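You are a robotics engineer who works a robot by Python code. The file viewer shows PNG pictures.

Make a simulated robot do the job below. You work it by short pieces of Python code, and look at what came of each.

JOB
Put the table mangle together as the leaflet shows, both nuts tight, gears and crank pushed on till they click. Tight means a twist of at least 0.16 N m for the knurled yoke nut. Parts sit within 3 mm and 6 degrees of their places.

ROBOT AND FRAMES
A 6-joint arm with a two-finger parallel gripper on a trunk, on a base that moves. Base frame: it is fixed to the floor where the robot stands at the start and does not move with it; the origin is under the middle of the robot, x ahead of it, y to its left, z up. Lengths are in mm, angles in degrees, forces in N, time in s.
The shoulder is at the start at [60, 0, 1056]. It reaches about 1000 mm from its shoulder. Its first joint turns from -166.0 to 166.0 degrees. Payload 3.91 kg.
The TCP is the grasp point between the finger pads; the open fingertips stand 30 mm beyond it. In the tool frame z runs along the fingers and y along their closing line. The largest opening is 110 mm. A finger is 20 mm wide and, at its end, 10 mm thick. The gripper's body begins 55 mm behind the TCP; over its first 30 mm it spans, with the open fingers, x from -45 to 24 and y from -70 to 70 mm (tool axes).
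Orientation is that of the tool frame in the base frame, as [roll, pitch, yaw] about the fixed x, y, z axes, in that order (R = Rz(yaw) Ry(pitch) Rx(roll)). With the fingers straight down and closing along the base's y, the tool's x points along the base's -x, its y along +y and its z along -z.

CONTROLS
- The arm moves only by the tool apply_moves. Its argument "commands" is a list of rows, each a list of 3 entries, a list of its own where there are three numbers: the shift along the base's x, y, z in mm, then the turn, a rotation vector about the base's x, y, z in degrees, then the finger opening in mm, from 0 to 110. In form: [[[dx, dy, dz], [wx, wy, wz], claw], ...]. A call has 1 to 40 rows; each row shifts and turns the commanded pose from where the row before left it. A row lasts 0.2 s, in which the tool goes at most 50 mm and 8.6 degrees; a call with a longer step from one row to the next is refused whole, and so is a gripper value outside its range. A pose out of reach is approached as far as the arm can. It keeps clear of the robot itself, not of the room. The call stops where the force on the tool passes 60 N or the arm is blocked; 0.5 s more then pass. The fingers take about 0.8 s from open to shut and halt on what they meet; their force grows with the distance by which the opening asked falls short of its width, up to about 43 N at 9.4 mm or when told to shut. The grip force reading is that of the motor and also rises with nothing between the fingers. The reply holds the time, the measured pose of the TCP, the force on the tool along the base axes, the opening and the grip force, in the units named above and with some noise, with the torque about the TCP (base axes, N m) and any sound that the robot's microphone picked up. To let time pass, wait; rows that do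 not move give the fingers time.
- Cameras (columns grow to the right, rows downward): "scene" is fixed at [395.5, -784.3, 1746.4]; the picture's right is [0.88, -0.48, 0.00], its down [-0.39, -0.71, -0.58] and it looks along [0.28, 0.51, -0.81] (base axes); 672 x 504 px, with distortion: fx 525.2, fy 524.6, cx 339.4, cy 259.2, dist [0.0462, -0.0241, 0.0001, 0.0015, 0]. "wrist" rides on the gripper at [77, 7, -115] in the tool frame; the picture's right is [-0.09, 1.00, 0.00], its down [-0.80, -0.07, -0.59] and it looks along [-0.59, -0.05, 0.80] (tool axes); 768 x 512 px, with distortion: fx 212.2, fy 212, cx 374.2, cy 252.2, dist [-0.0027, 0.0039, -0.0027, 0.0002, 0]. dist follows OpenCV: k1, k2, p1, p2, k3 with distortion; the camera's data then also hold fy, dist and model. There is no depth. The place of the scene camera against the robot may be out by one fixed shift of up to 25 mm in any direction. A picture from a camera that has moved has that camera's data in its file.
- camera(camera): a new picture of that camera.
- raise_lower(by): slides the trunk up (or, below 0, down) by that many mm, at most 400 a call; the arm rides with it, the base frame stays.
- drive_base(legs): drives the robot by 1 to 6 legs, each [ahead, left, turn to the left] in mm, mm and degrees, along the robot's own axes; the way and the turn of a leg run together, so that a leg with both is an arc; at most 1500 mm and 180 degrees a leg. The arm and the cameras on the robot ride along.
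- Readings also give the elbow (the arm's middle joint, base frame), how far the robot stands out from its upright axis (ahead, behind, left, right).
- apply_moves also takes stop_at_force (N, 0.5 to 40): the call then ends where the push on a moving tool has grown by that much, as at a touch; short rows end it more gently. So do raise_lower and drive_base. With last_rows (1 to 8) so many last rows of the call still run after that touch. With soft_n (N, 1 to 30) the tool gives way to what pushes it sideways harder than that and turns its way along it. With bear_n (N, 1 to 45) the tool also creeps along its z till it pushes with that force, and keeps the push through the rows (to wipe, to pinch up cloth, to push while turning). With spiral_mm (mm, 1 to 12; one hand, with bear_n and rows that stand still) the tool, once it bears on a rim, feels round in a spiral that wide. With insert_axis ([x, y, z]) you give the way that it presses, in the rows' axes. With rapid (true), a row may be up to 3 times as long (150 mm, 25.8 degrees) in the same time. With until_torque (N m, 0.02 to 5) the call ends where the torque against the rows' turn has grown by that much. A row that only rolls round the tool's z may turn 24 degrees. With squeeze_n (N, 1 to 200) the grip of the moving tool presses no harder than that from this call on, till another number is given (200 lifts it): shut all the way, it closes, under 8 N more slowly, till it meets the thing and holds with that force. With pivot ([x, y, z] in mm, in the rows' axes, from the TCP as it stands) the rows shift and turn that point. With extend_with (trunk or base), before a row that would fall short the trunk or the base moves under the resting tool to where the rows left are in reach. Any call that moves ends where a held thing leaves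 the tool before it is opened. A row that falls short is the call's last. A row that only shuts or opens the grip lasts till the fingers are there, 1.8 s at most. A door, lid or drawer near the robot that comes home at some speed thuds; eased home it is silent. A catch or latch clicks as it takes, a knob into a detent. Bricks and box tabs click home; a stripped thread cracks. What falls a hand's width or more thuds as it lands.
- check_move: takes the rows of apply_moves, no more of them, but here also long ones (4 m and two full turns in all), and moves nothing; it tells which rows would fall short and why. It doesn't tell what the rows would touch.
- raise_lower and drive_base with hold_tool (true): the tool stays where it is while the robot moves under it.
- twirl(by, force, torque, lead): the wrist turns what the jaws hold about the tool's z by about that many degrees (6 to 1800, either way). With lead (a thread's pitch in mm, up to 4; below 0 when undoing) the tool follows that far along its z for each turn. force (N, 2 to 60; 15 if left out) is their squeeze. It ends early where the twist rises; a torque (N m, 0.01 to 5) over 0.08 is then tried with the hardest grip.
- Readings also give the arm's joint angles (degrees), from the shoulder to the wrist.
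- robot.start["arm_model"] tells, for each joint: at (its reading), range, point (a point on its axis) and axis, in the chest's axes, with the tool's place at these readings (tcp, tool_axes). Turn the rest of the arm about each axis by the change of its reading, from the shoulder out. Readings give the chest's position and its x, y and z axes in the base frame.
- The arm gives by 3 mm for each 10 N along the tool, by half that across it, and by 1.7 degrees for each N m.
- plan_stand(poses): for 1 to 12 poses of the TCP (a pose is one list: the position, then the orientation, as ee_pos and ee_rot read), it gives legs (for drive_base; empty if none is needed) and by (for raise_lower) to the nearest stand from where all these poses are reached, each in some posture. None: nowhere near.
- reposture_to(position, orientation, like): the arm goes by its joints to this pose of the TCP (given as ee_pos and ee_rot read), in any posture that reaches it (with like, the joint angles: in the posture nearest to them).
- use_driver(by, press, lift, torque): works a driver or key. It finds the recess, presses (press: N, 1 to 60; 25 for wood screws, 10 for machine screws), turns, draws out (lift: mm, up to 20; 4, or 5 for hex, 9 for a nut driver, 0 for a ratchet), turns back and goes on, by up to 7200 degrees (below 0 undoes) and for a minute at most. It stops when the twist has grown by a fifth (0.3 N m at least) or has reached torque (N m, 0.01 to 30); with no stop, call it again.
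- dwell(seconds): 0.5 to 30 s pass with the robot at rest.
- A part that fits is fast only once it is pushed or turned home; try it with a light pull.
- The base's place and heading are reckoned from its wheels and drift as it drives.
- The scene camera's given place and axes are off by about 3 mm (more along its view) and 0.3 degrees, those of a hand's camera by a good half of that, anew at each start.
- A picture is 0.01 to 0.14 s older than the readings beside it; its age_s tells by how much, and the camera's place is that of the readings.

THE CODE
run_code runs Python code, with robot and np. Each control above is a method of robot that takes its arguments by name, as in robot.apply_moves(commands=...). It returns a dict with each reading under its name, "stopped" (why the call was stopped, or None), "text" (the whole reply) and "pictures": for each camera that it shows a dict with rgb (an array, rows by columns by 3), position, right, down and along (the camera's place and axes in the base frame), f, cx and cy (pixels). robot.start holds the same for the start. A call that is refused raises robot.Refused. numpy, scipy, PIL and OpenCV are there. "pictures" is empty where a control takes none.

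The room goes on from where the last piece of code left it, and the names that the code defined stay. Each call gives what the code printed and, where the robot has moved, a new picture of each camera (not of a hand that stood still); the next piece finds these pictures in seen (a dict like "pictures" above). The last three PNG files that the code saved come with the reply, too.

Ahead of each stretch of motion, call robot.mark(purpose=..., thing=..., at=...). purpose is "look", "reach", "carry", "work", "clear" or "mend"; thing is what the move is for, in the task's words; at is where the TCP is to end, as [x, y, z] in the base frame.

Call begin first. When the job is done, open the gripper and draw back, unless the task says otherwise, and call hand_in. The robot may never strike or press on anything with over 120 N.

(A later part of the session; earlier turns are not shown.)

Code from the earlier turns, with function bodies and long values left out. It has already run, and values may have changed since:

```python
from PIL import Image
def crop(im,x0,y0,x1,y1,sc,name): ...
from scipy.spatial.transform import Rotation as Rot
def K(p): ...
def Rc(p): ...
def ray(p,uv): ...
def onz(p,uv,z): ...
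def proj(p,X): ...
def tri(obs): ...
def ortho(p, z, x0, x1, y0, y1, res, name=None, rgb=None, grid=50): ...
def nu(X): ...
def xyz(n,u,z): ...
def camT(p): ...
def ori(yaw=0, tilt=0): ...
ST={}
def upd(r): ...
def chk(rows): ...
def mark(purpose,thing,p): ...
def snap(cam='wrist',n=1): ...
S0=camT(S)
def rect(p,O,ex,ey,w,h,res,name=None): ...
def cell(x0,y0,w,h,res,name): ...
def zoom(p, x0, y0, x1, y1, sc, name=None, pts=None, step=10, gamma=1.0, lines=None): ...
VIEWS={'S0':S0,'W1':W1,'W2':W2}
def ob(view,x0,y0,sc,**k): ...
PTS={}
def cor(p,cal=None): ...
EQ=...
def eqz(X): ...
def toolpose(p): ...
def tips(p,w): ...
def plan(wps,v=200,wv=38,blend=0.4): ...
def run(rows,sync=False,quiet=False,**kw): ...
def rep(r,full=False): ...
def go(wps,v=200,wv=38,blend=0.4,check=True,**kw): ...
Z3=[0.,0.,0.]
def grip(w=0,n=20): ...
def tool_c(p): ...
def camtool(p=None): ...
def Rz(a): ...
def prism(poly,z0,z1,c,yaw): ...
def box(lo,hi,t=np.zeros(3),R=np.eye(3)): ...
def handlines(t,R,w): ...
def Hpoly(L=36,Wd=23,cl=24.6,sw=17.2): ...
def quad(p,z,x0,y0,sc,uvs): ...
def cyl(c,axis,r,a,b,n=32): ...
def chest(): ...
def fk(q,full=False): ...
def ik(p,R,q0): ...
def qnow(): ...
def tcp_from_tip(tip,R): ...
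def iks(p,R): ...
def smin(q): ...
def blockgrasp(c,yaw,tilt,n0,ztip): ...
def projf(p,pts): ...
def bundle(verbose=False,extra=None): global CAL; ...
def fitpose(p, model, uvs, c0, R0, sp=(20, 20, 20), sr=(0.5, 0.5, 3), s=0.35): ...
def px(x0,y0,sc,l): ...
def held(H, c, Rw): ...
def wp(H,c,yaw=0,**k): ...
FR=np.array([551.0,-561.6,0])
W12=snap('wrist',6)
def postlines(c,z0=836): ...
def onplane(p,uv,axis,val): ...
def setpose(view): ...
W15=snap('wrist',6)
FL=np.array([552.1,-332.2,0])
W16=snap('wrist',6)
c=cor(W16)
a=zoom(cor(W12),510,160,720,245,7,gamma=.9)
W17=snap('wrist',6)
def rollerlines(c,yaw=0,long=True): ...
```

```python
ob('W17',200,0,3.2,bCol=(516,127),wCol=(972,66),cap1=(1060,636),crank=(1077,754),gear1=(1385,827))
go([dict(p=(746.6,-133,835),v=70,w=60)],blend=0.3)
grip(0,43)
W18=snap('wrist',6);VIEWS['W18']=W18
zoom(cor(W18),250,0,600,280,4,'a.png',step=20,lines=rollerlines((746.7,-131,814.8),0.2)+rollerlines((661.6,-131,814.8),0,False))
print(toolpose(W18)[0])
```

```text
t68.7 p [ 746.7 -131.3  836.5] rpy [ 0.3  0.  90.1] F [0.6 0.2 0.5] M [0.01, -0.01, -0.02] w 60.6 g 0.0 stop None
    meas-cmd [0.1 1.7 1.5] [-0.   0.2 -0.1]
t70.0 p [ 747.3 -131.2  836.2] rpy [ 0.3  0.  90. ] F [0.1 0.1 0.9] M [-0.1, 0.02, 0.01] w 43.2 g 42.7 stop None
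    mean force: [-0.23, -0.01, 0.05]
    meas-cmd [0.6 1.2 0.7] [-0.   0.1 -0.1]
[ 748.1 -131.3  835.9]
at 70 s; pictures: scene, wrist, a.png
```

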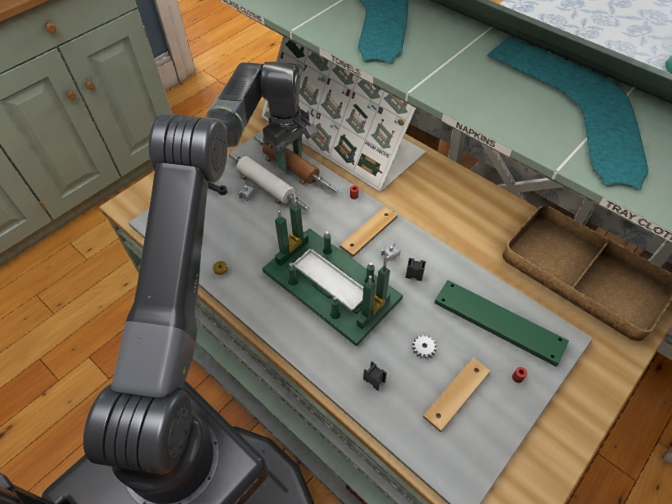

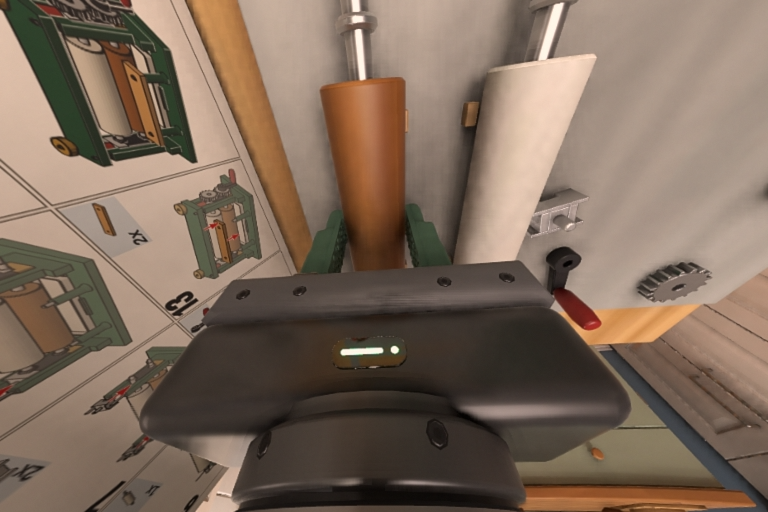

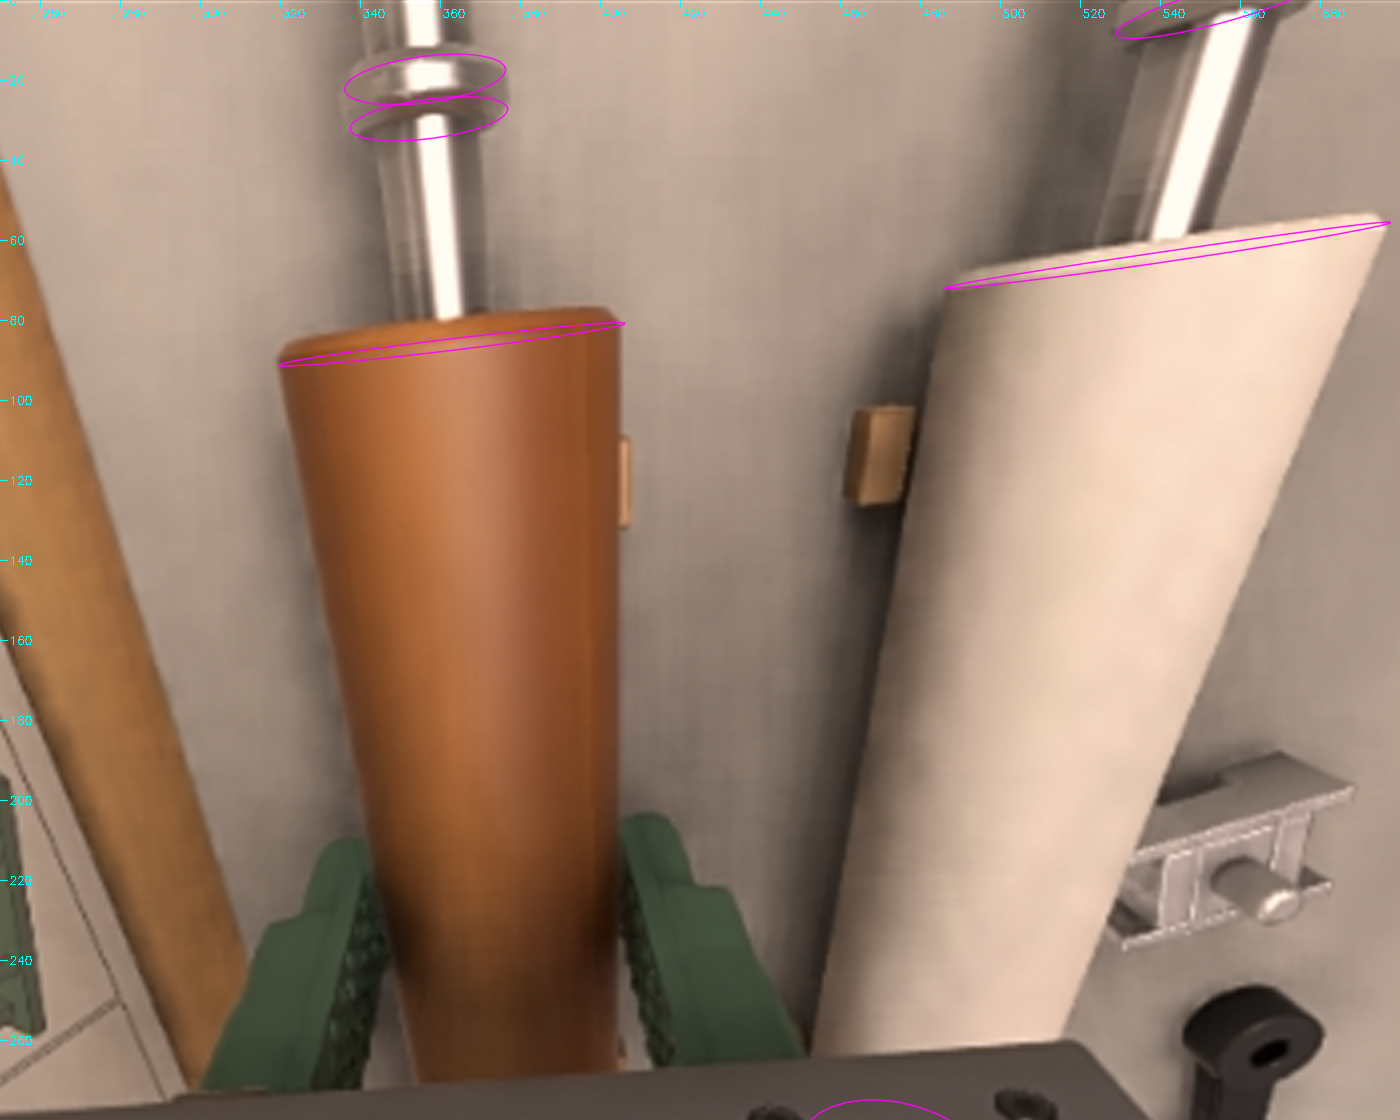

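```python
FC=(FL+np.array([551.0,-561.8,0]))/2;fy=np.degrees(np.arctan2(-(FL[0]-551.0),FL[1]+561.8));print(FC,fy)
ob('W18',250,0,4,cap1=(1277,903),crank=(1270,1052))
ct=camtool();colT=onz(ct,(250+424/4,93/4),21.3);print('collar in tool',colT)
mark('carry','brown lower roller',(FC[0],FC[1],877))
go([dict(p=(746,-131,886),v=110),dict(p=(690,-131,892),v=140),dict(p=(590,-140,1030)),dict(p=(555,-230,1045)),dict(p=(FC[0],FC[1]+10,1045),R=ori(90+fy)),dict(p=(FC[0],FC[1],1025),v=100),dict(p=(FC[0],FC[1],905),v=110)],v=190)
W19=snap('wrist',6);VIEWS['W19']=W19
t,R=toolpose(W19)
zoom(cor(W19),190,0,560,280,4,'a.png',step=20,pts=[PTS[k] for k in ('pegFR','pegBR','pegFL','pegBL','b1F','cap2')],lines=prism(Hpoly(),835.5,855.5,FR,fy))
zoom(cor(W19),300,0,420,90,11,'b.png',gamma=.7)
print(t)
```

```text
[ 551.5 -447.     0. ] -0.2744985856343195
collar in tool [101.8   0.6  21.3]
t75.6 p [ 553.1 -446.7  905.1] rpy [ 0.3 -0.1 90. ] F [ 0.9  0.  -4.5] M [0.03, 0.01, 0.0] w 43.2 g 42.7 stop None
    meas-cmd [1.6 0.3 0.1] [0.1 0.3 0.3]
[ 553.7 -446.7  905.4]
at 76 s; pictures: scene, wrist, a.png, b.png
```

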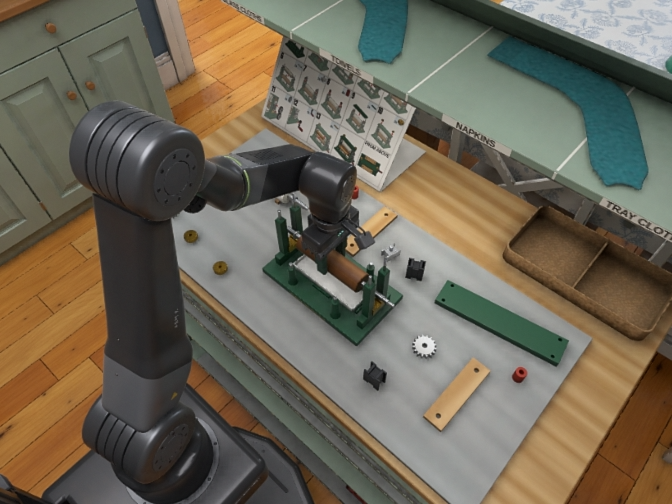

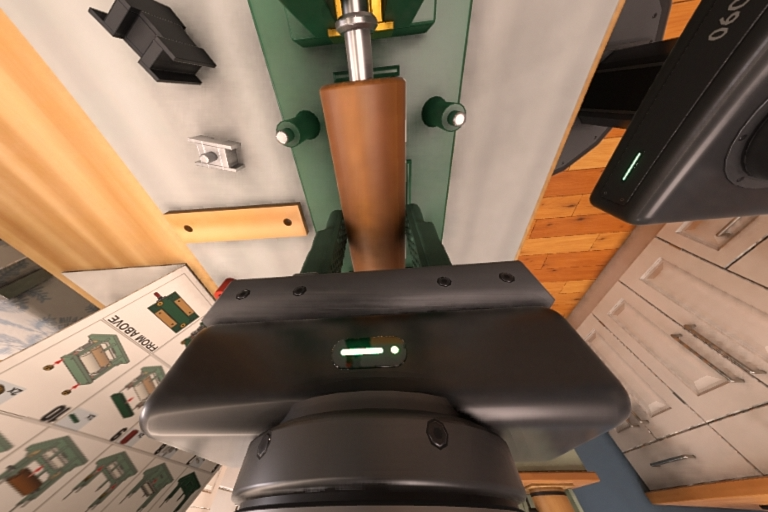

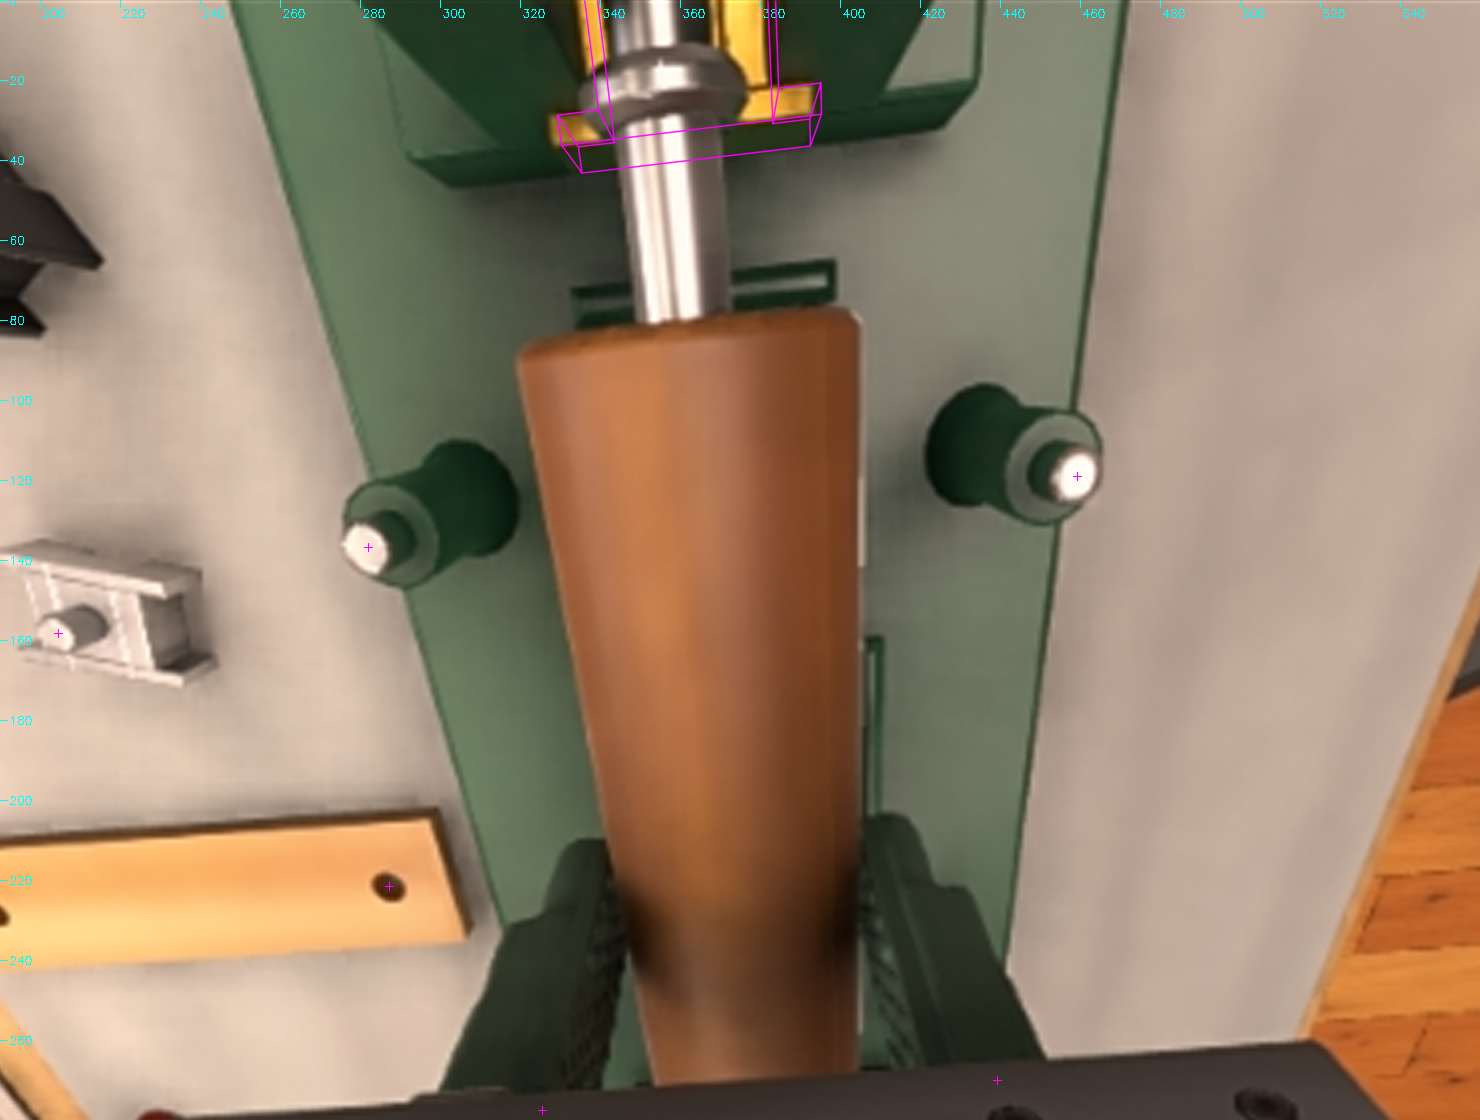

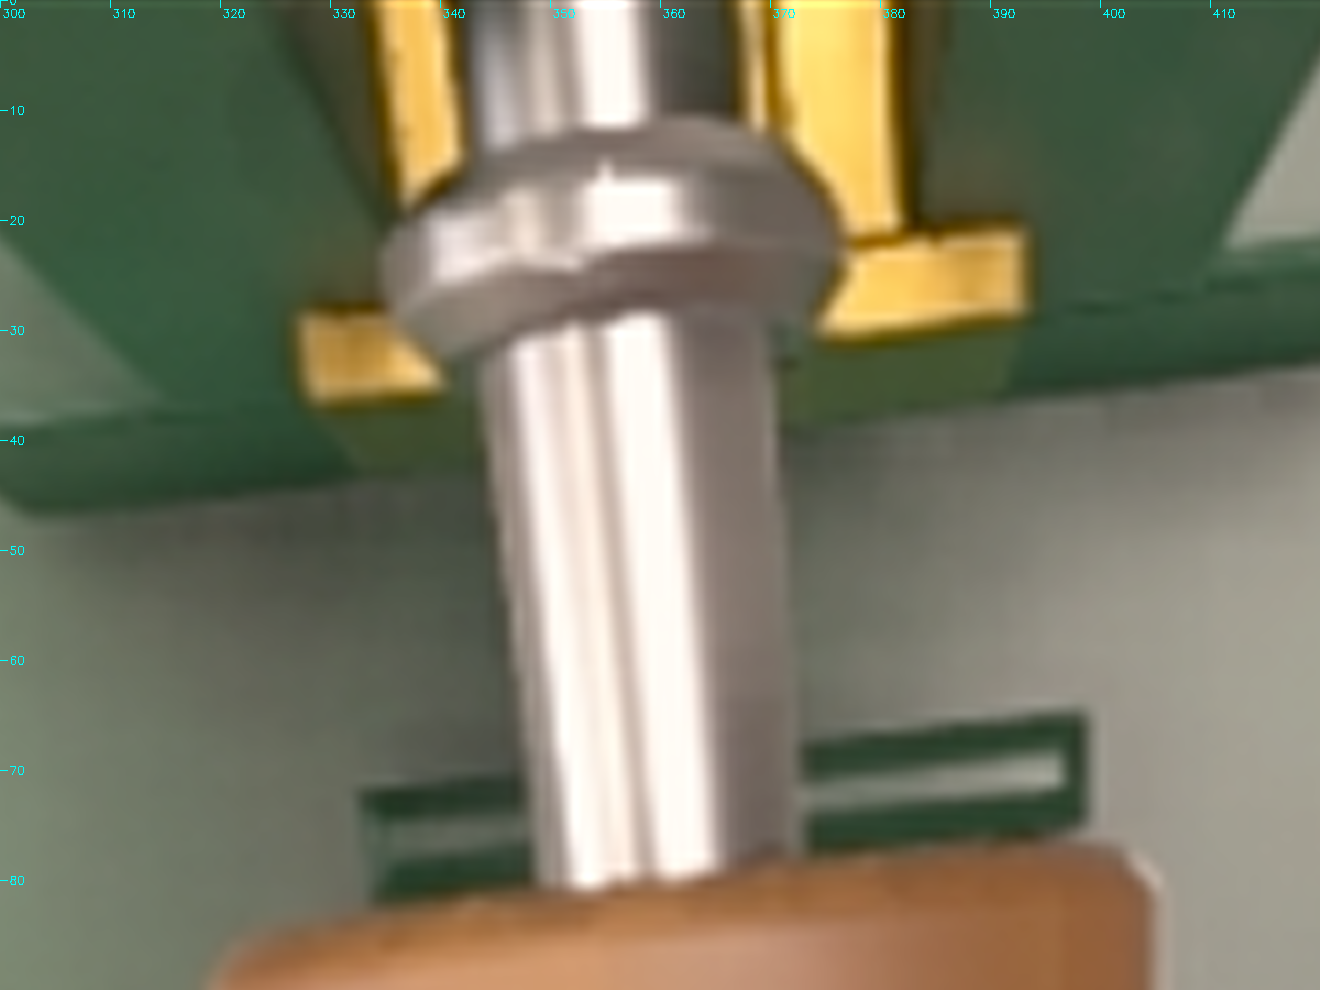

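```python
ob('W19',190,0,4,pegFR=(1075,475),pegBR=(365,548),b1F=(388,887),cap2=(55,634))
bundle()
c=cor(W19);t,R=tool_c(W19);za=t[2]-21.3
print('tool',t)
print('block',[onz(c,uv,855.5) for uv in px(300,0,11,[(305,402),(1028,316)])])
print('collar rim',[onz(c,uv,za+9) for uv in px(300,0,11,[(608,178),(615,246)])],'faces',[onz(c,uv,za+6) for uv in px(300,0,11,[(605,126),(625,318)])])
print('axle',[onz(c,uv,za) for uv in px(300,0,11,[(482,370),(775,345)])],'collar',[onz(c,uv,za) for uv in px(300,0,11,[(378,275),(848,240)])])
```

```text
CAL [1.5, 10.74, -1.05, -0.36, 0.05, 0.18, -0.69, 1.73, -0.88, -0.17, -0.0, 0.17] last dv [-0.24, 0.03, -0.18, -0.0, 0.0, 0.08]
bCol [ 746.2 -232.5  814.9] {'W4': 0.6, 'W15': 0.4, 'W12': 1.2, 'W3': 0.2, 'W17': 0.2}
tool [ 553.5 -446.6  905.3]
block [array([ 570.1, -550.1,  855.5]), array([ 533.6, -549.8,  855.5])]
collar rim [array([ 552.4, -548.7,  893. ]), array([ 552.4, -547. ,  893. ])] faces [array([ 552.5, -550.6,  890. ]), array([ 552.4, -545.6,  890. ])]
axle [array([ 558.7, -545.7,  884. ]), array([ 546.5, -545.3,  884. ])] collar [array([ 562.5, -548.7,  884. ]), array([ 543.3, -548. ,  884. ])]
at 76 s; pictures: none, as the robot has not moved
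```

```python
r=go([dict(d=(-1.0,-0.1,-14),R=Rot.from_euler('z',-0.25,degrees=True)*ST['cR'],v=25),dict(d=(0,0,-18),v=12)],blend=0.2,stop_at_force=7)
W20=snap('wrist',6);VIEWS['W20']=W20
zoom(cor(W20),300,0,420,90,11,'b.png',gamma=.7);print(toolpose(W20)[0])
```

```text
t78.2 p [ 550.5 -448.2  881.9] rpy [-0.   0.4 89.5] F [ 0.7 -0.4 -2.4] M [-0.14, 0.04, 0.02] w 43.2 g 43.1 stop stopped in row 11: the force on the tool changed by as much as was asked; the commanded pose now lies on the row's line, as far along as the tool got
    stopped in row 11: the force on the tool changed by as much as was asked; the commanded pose now lies on the row's line, as far along as the tool got
    meas-cmd [-0.1 -1.1  8.9] [-0.4  0.   0. ]
[ 552.2 -449.1  882. ]
at 78 s; pictures: scene, wrist, b.png
```

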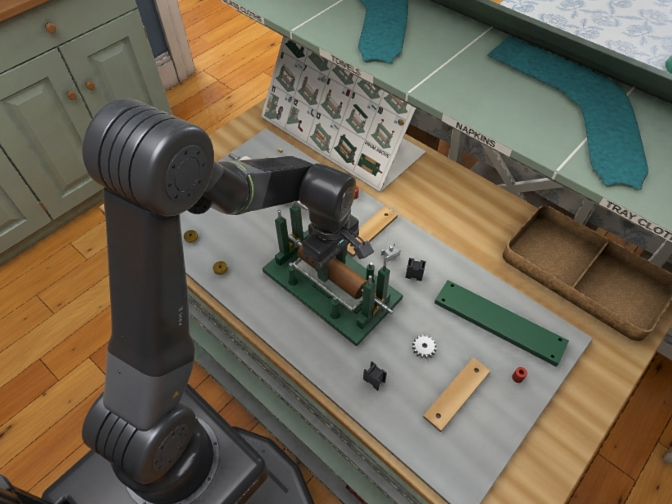

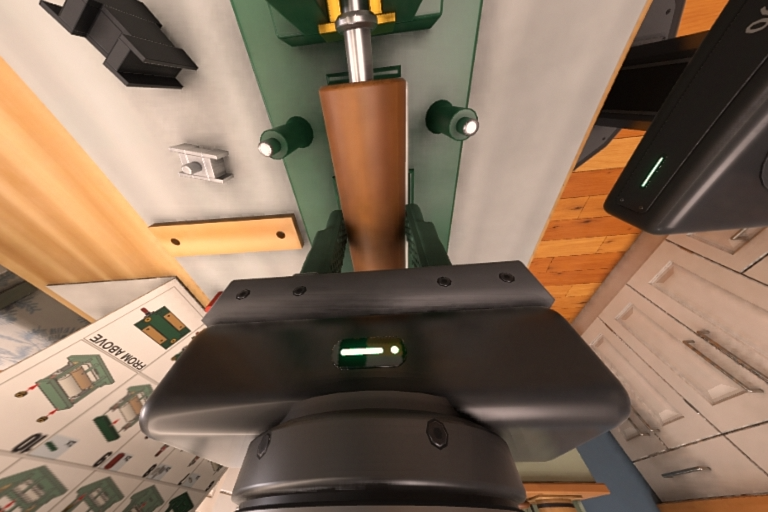

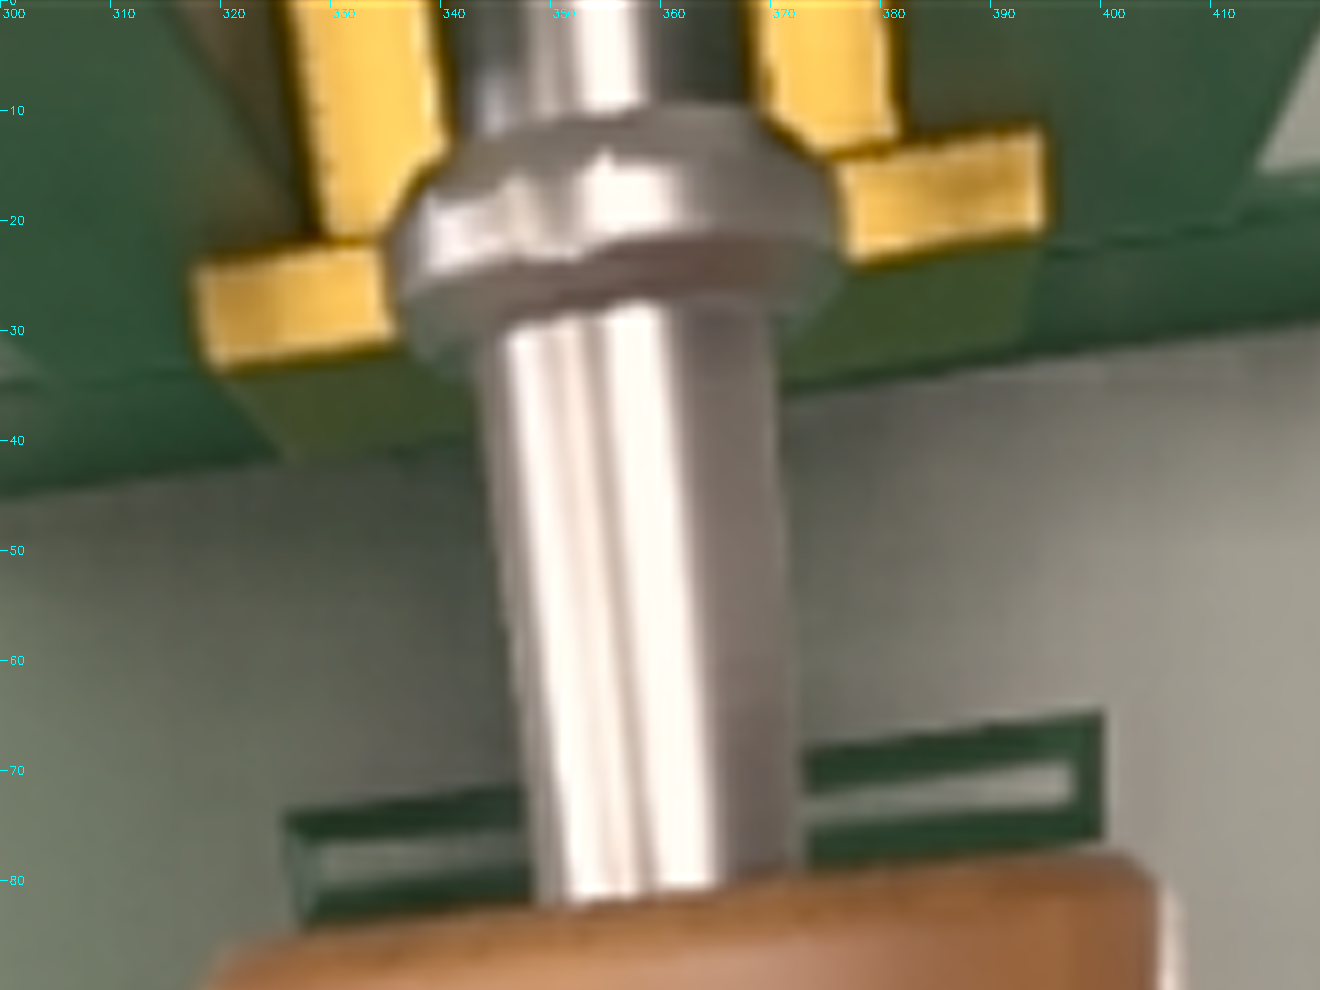

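```python
a=zoom(cor(W20),240,100,320,180,8);b=zoom(cor(W20),420,90,500,170,8);Image.fromarray(np.hstack([a,b])).save('a.png')
c=cor(W20);t,R=tool_c(W20)
blk=[onz(c,uv,855.5) for uv in px(300,0,11,[(203,372),(1048,228)])];print(blk,np.linalg.norm(blk[0]-blk[1]))
for za in (t[2]-21.3,t[2]-19.3):
  print('collar rim',[onz(c,uv,za+9.5) for uv in px(300,0,11,[(608,165),(615,238)])],'collar',[onz(c,uv,za) for uv in px(300,0,11,[(380,270),(850,230)])])
S6=snap('scene',6);zoom(S6,270,215,400,335,9,'b.png',gamma=.8)
```

```text
[array([ 569.4, -550.3,  855.5]), array([ 532.8, -551. ,  855.5])] 36.601593795930334
collar rim [array([ 550.5, -551.5,  870.2]), array([ 550.5, -549.7,  870.2])] collar [array([ 560.6, -551.5,  860.7]), array([ 541.3, -550.8,  860.7])]
collar rim [array([ 550.4, -551.1,  872.2]), array([ 550.4, -549.3,  872.2])] collar [array([ 560.4, -551.2,  862.7]), array([ 541.4, -550.4,  862.7])]
at 78 s; pictures: a.png, b.png
```

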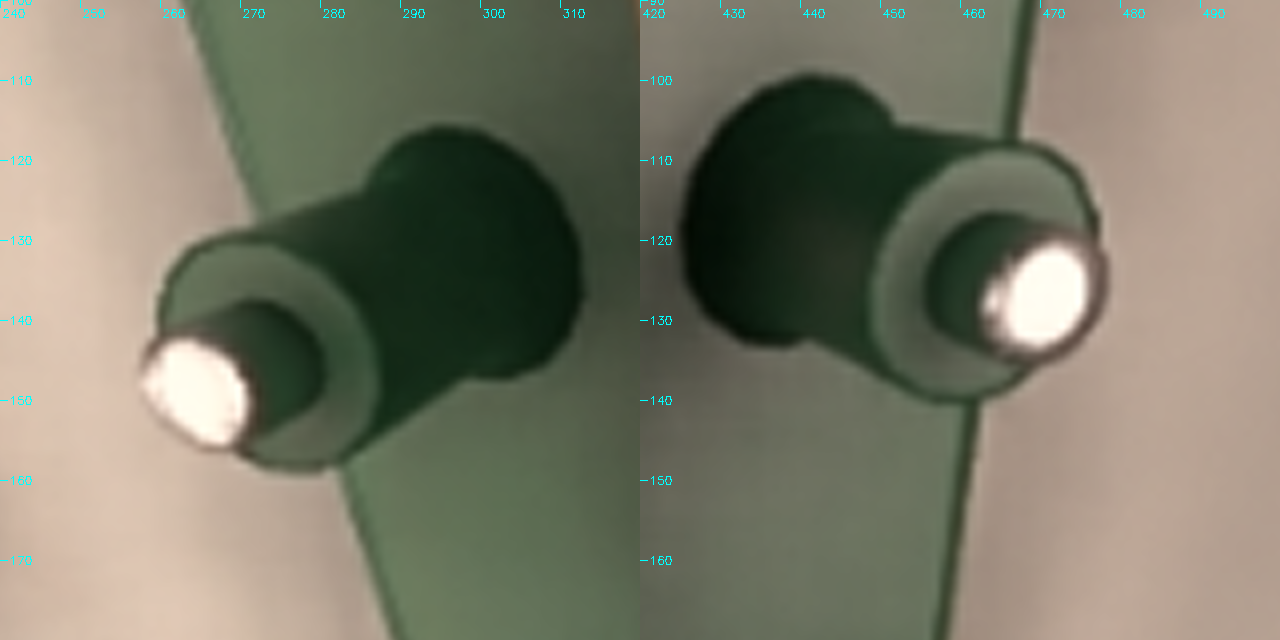

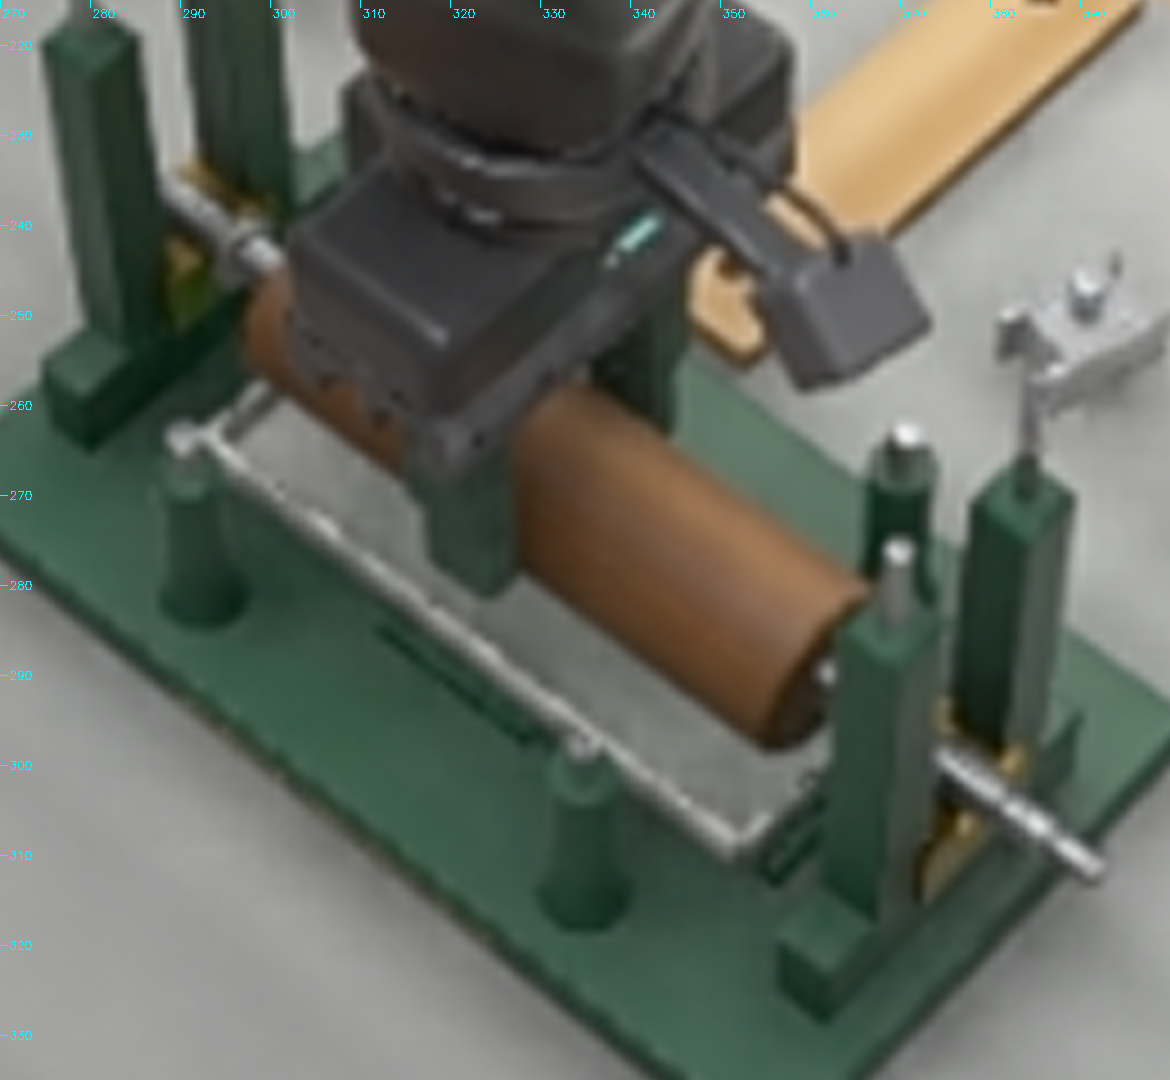

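```python
go([dict(d=(0.2,2.8,1.0),v=8)],blend=0.2)
Wt=snap('wrist',4);c=cor(Wt);t,R=toolpose(Wt);print(t)
zoom(c,300,0,420,90,11,'b.png',gamma=.7)
```

```text
t79.7 p [ 552.2 -444.3  882. ] rpy [ 0.1  0.1 89.8] F [-1.4  0.3 -4.6] M [0.02, -0.02, 0.07] w 43.2 g 42.8 stop None
    meas-cmd [ 1.5  1.1 -0.9] [0.3 0.1 0.3]
[ 551.9 -445.4  881.6]
at 80 s; pictures: scene, wrist, b.png
```

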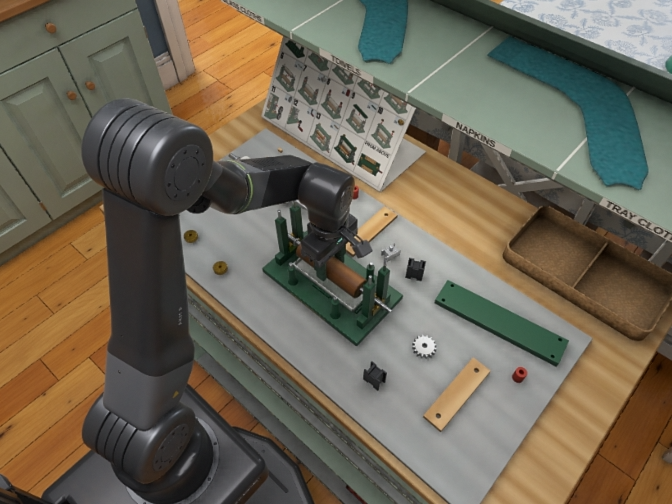

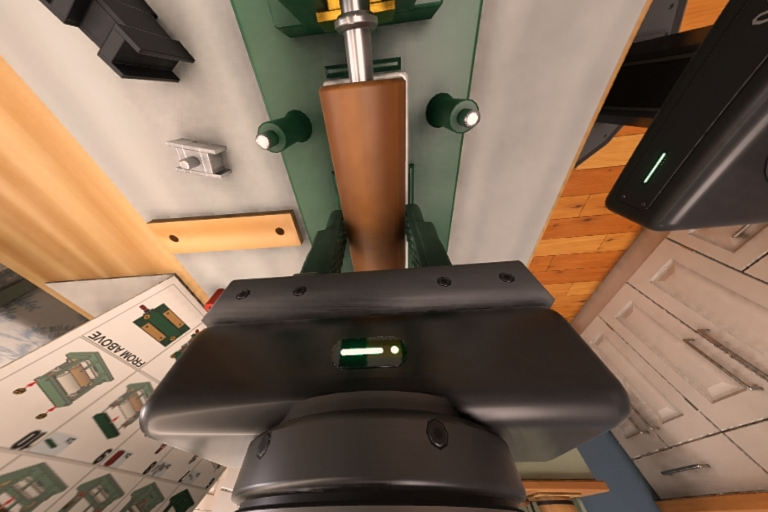

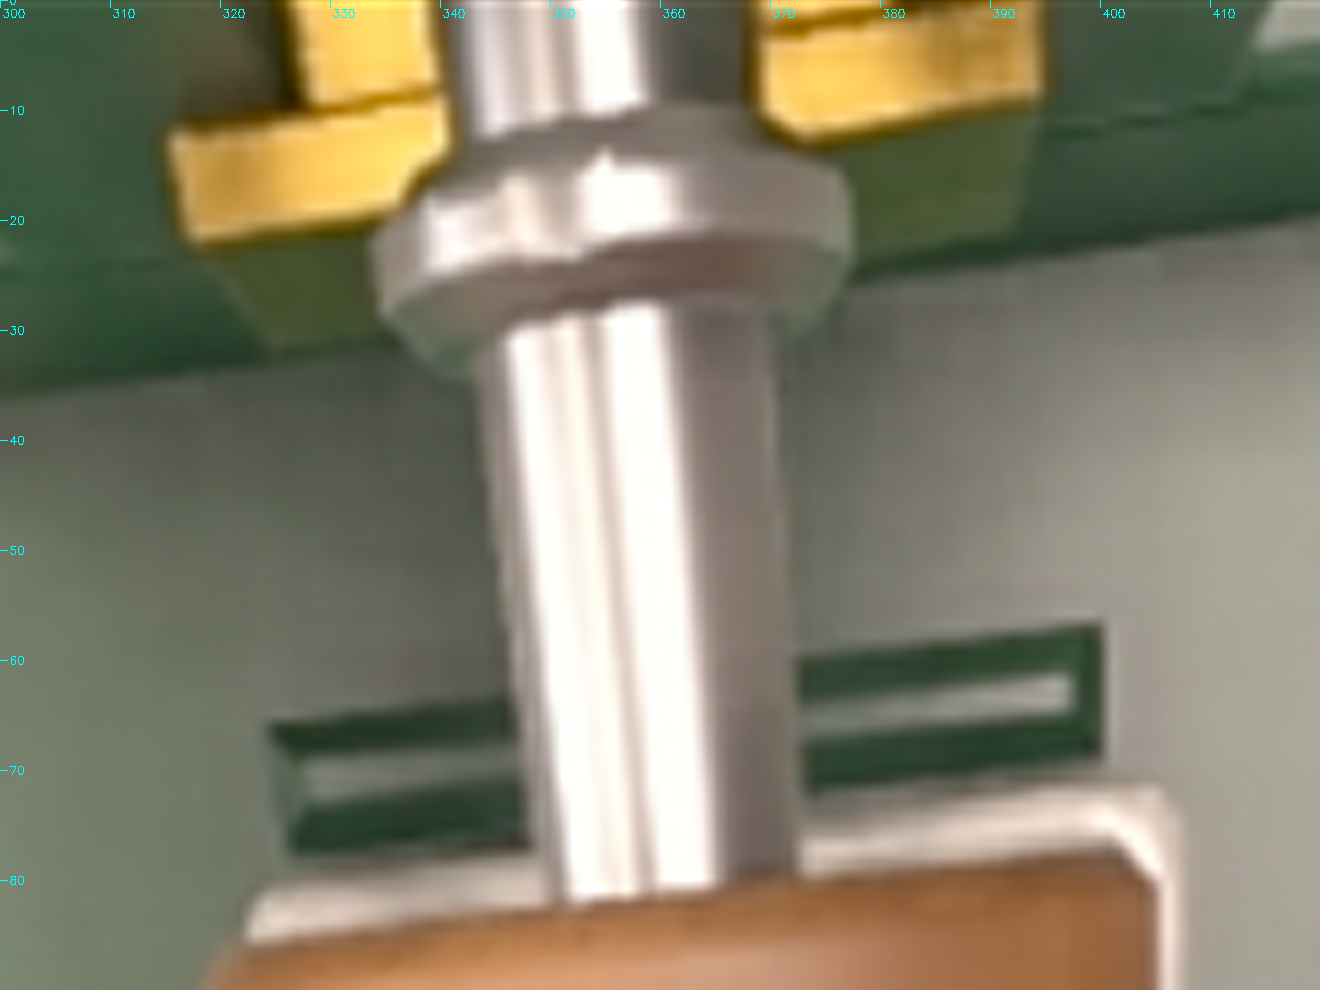

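```python
r=go([dict(d=(-0.3,-1.0,-2),v=8),dict(d=(0,0,-8),v=8)],blend=0.2,stop_at_force=7)
Wt=snap('wrist',4);c=cor(Wt);t,R=toolpose(Wt);print(t)
zoom(c,300,0,420,90,11,'b.png',gamma=.7)
S6=snap('scene',6);zoom(S6,270,215,400,335,9,'a.png',gamma=.8)
```

```text
t81.7 p [ 552.9 -445.5  878.2] rpy [-0.1 -0.6 89.8] F [-0.8  0.1 -2.2] M [-0.19, 0.04, -0.02] w 43.2 g 42.8 stop stopped in row 7: the force on the tool changed by as much as was asked; the commanded pose now lies on the row's line, as far along as the tool got
    stopped in row 7: the force on the tool changed by as much as was asked; the commanded pose now lies on the row's line, as far along as the tool got
    meas-cmd [2.5 0.8 5.3] [ 1.  -0.1  0.3]
[ 552.2 -446.1  877.6]
at 82 s; pictures: scene, wrist, b.png, a.png
```

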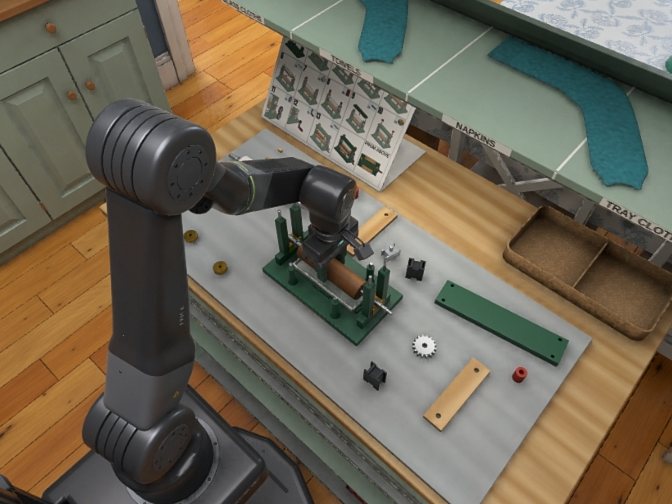

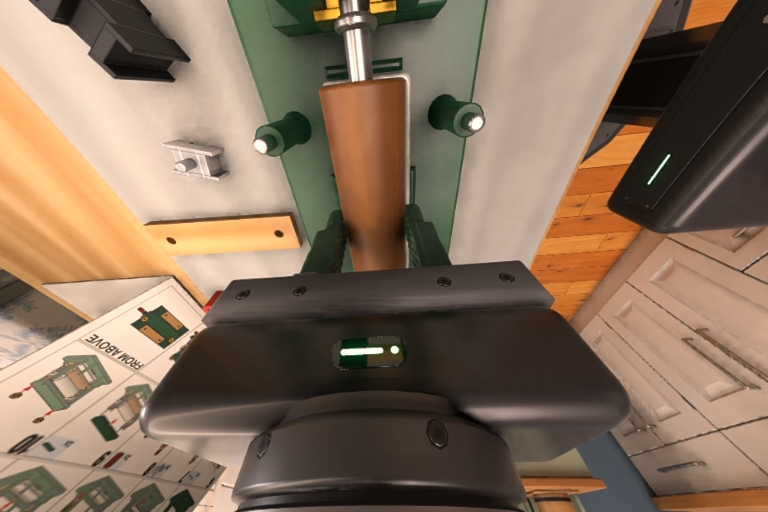

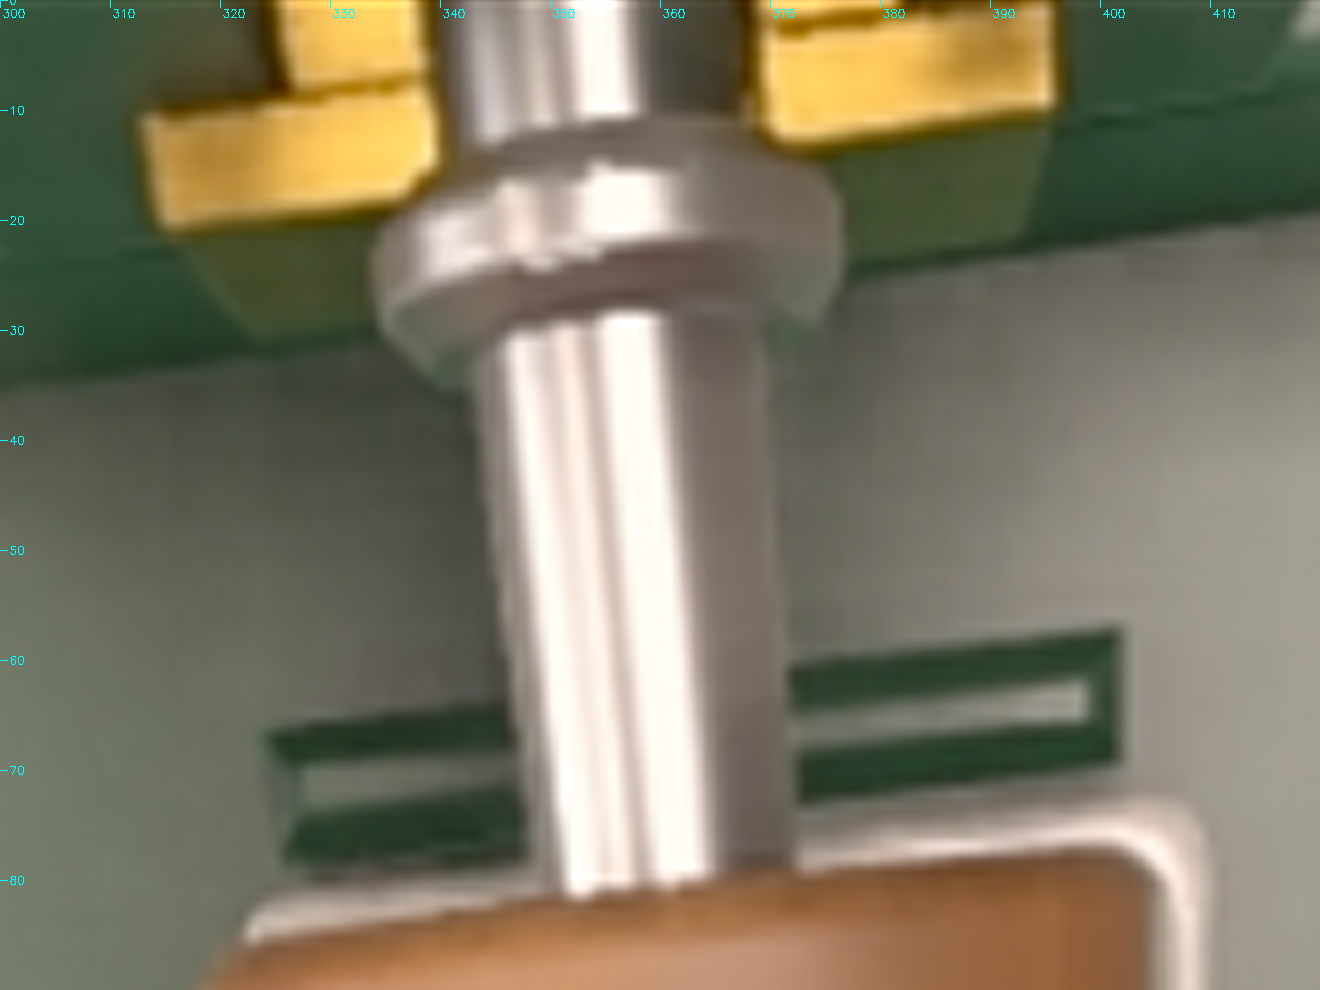

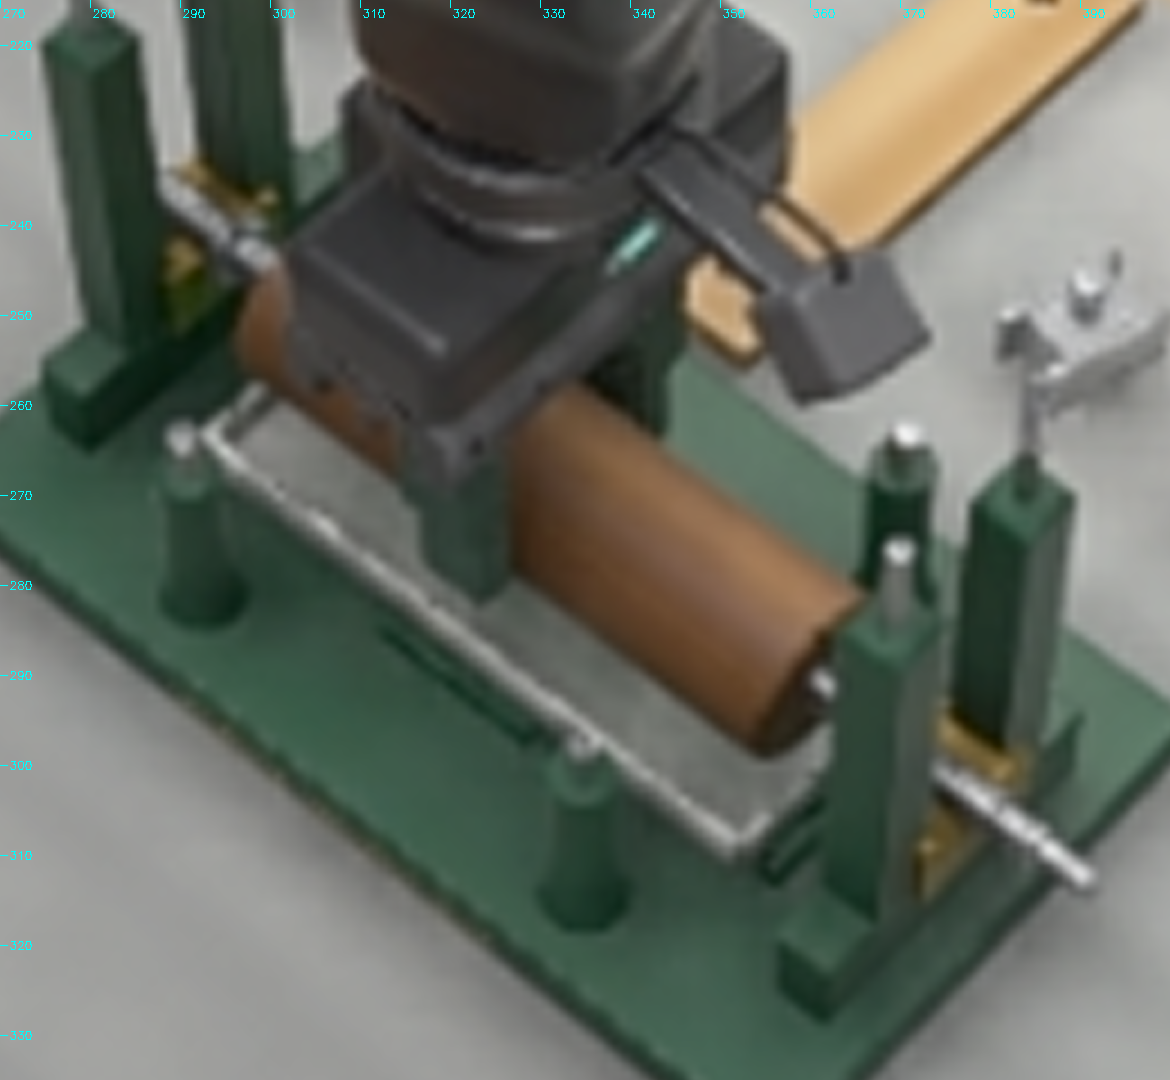

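```python
go([dict(d=(-0.5,-0.6,-2.2),v=6)],blend=0.2)
mark('clear','brown lower roller',(552,-447,1020))
run([[Z3,Z3,60.]])
go([dict(p=(552,-447,1020),v=170,w=52)])
W21=snap('wrist',6);VIEWS['W21']=W21
zoom(cor(W21),260,0,480,280,4,'b.png',gamma=.8,lines=rollerlines((FC[0],FC[1],855.5),fy))
S6=snap('scene',6);zoom(cor(S6),270,215,400,335,9,'a.png',gamma=.8,lines=rollerlines((FC[0],FC[1],855.5),fy))
```

```text
t82.4 p [ 551.3 -445.   877.3] rpy [-0.1 -0.3 89.4] F [-0.   1.4  1.8] M [0.37, 0.04, 0.08] w 43.2 g 42.7 stop None
    meas-cmd [-1.1  1.1  1.3] [-0.3  0.  -0.4]
t83.7 p [ 551.9 -444.8  877.2] rpy [ 0.3 -0.4 89.4] F [-0.1 -0.5  0.1] M [-0.01, -0.02, 0.01] w 60.3 g 0.1 stop None
    mean force: [-0.27, -0.13, -1.37]
    meas-cmd [-0.1  0.9  0.7] [-0.1  0.4 -0.3]
t85.4 p [ 549.4 -448.2 1019.9] rpy [-0.1 -0.1 89.5] F [-0.7  0.5  0.8] M [-0.02, 0.02, 0.02] w 53.0 g 0.1 stop None
    meas-cmd [-2.6 -1.2 -0.1] [-0.4 -0.1 -0.1]
at 85 s; pictures: scene, wrist, b.png, a.png
```

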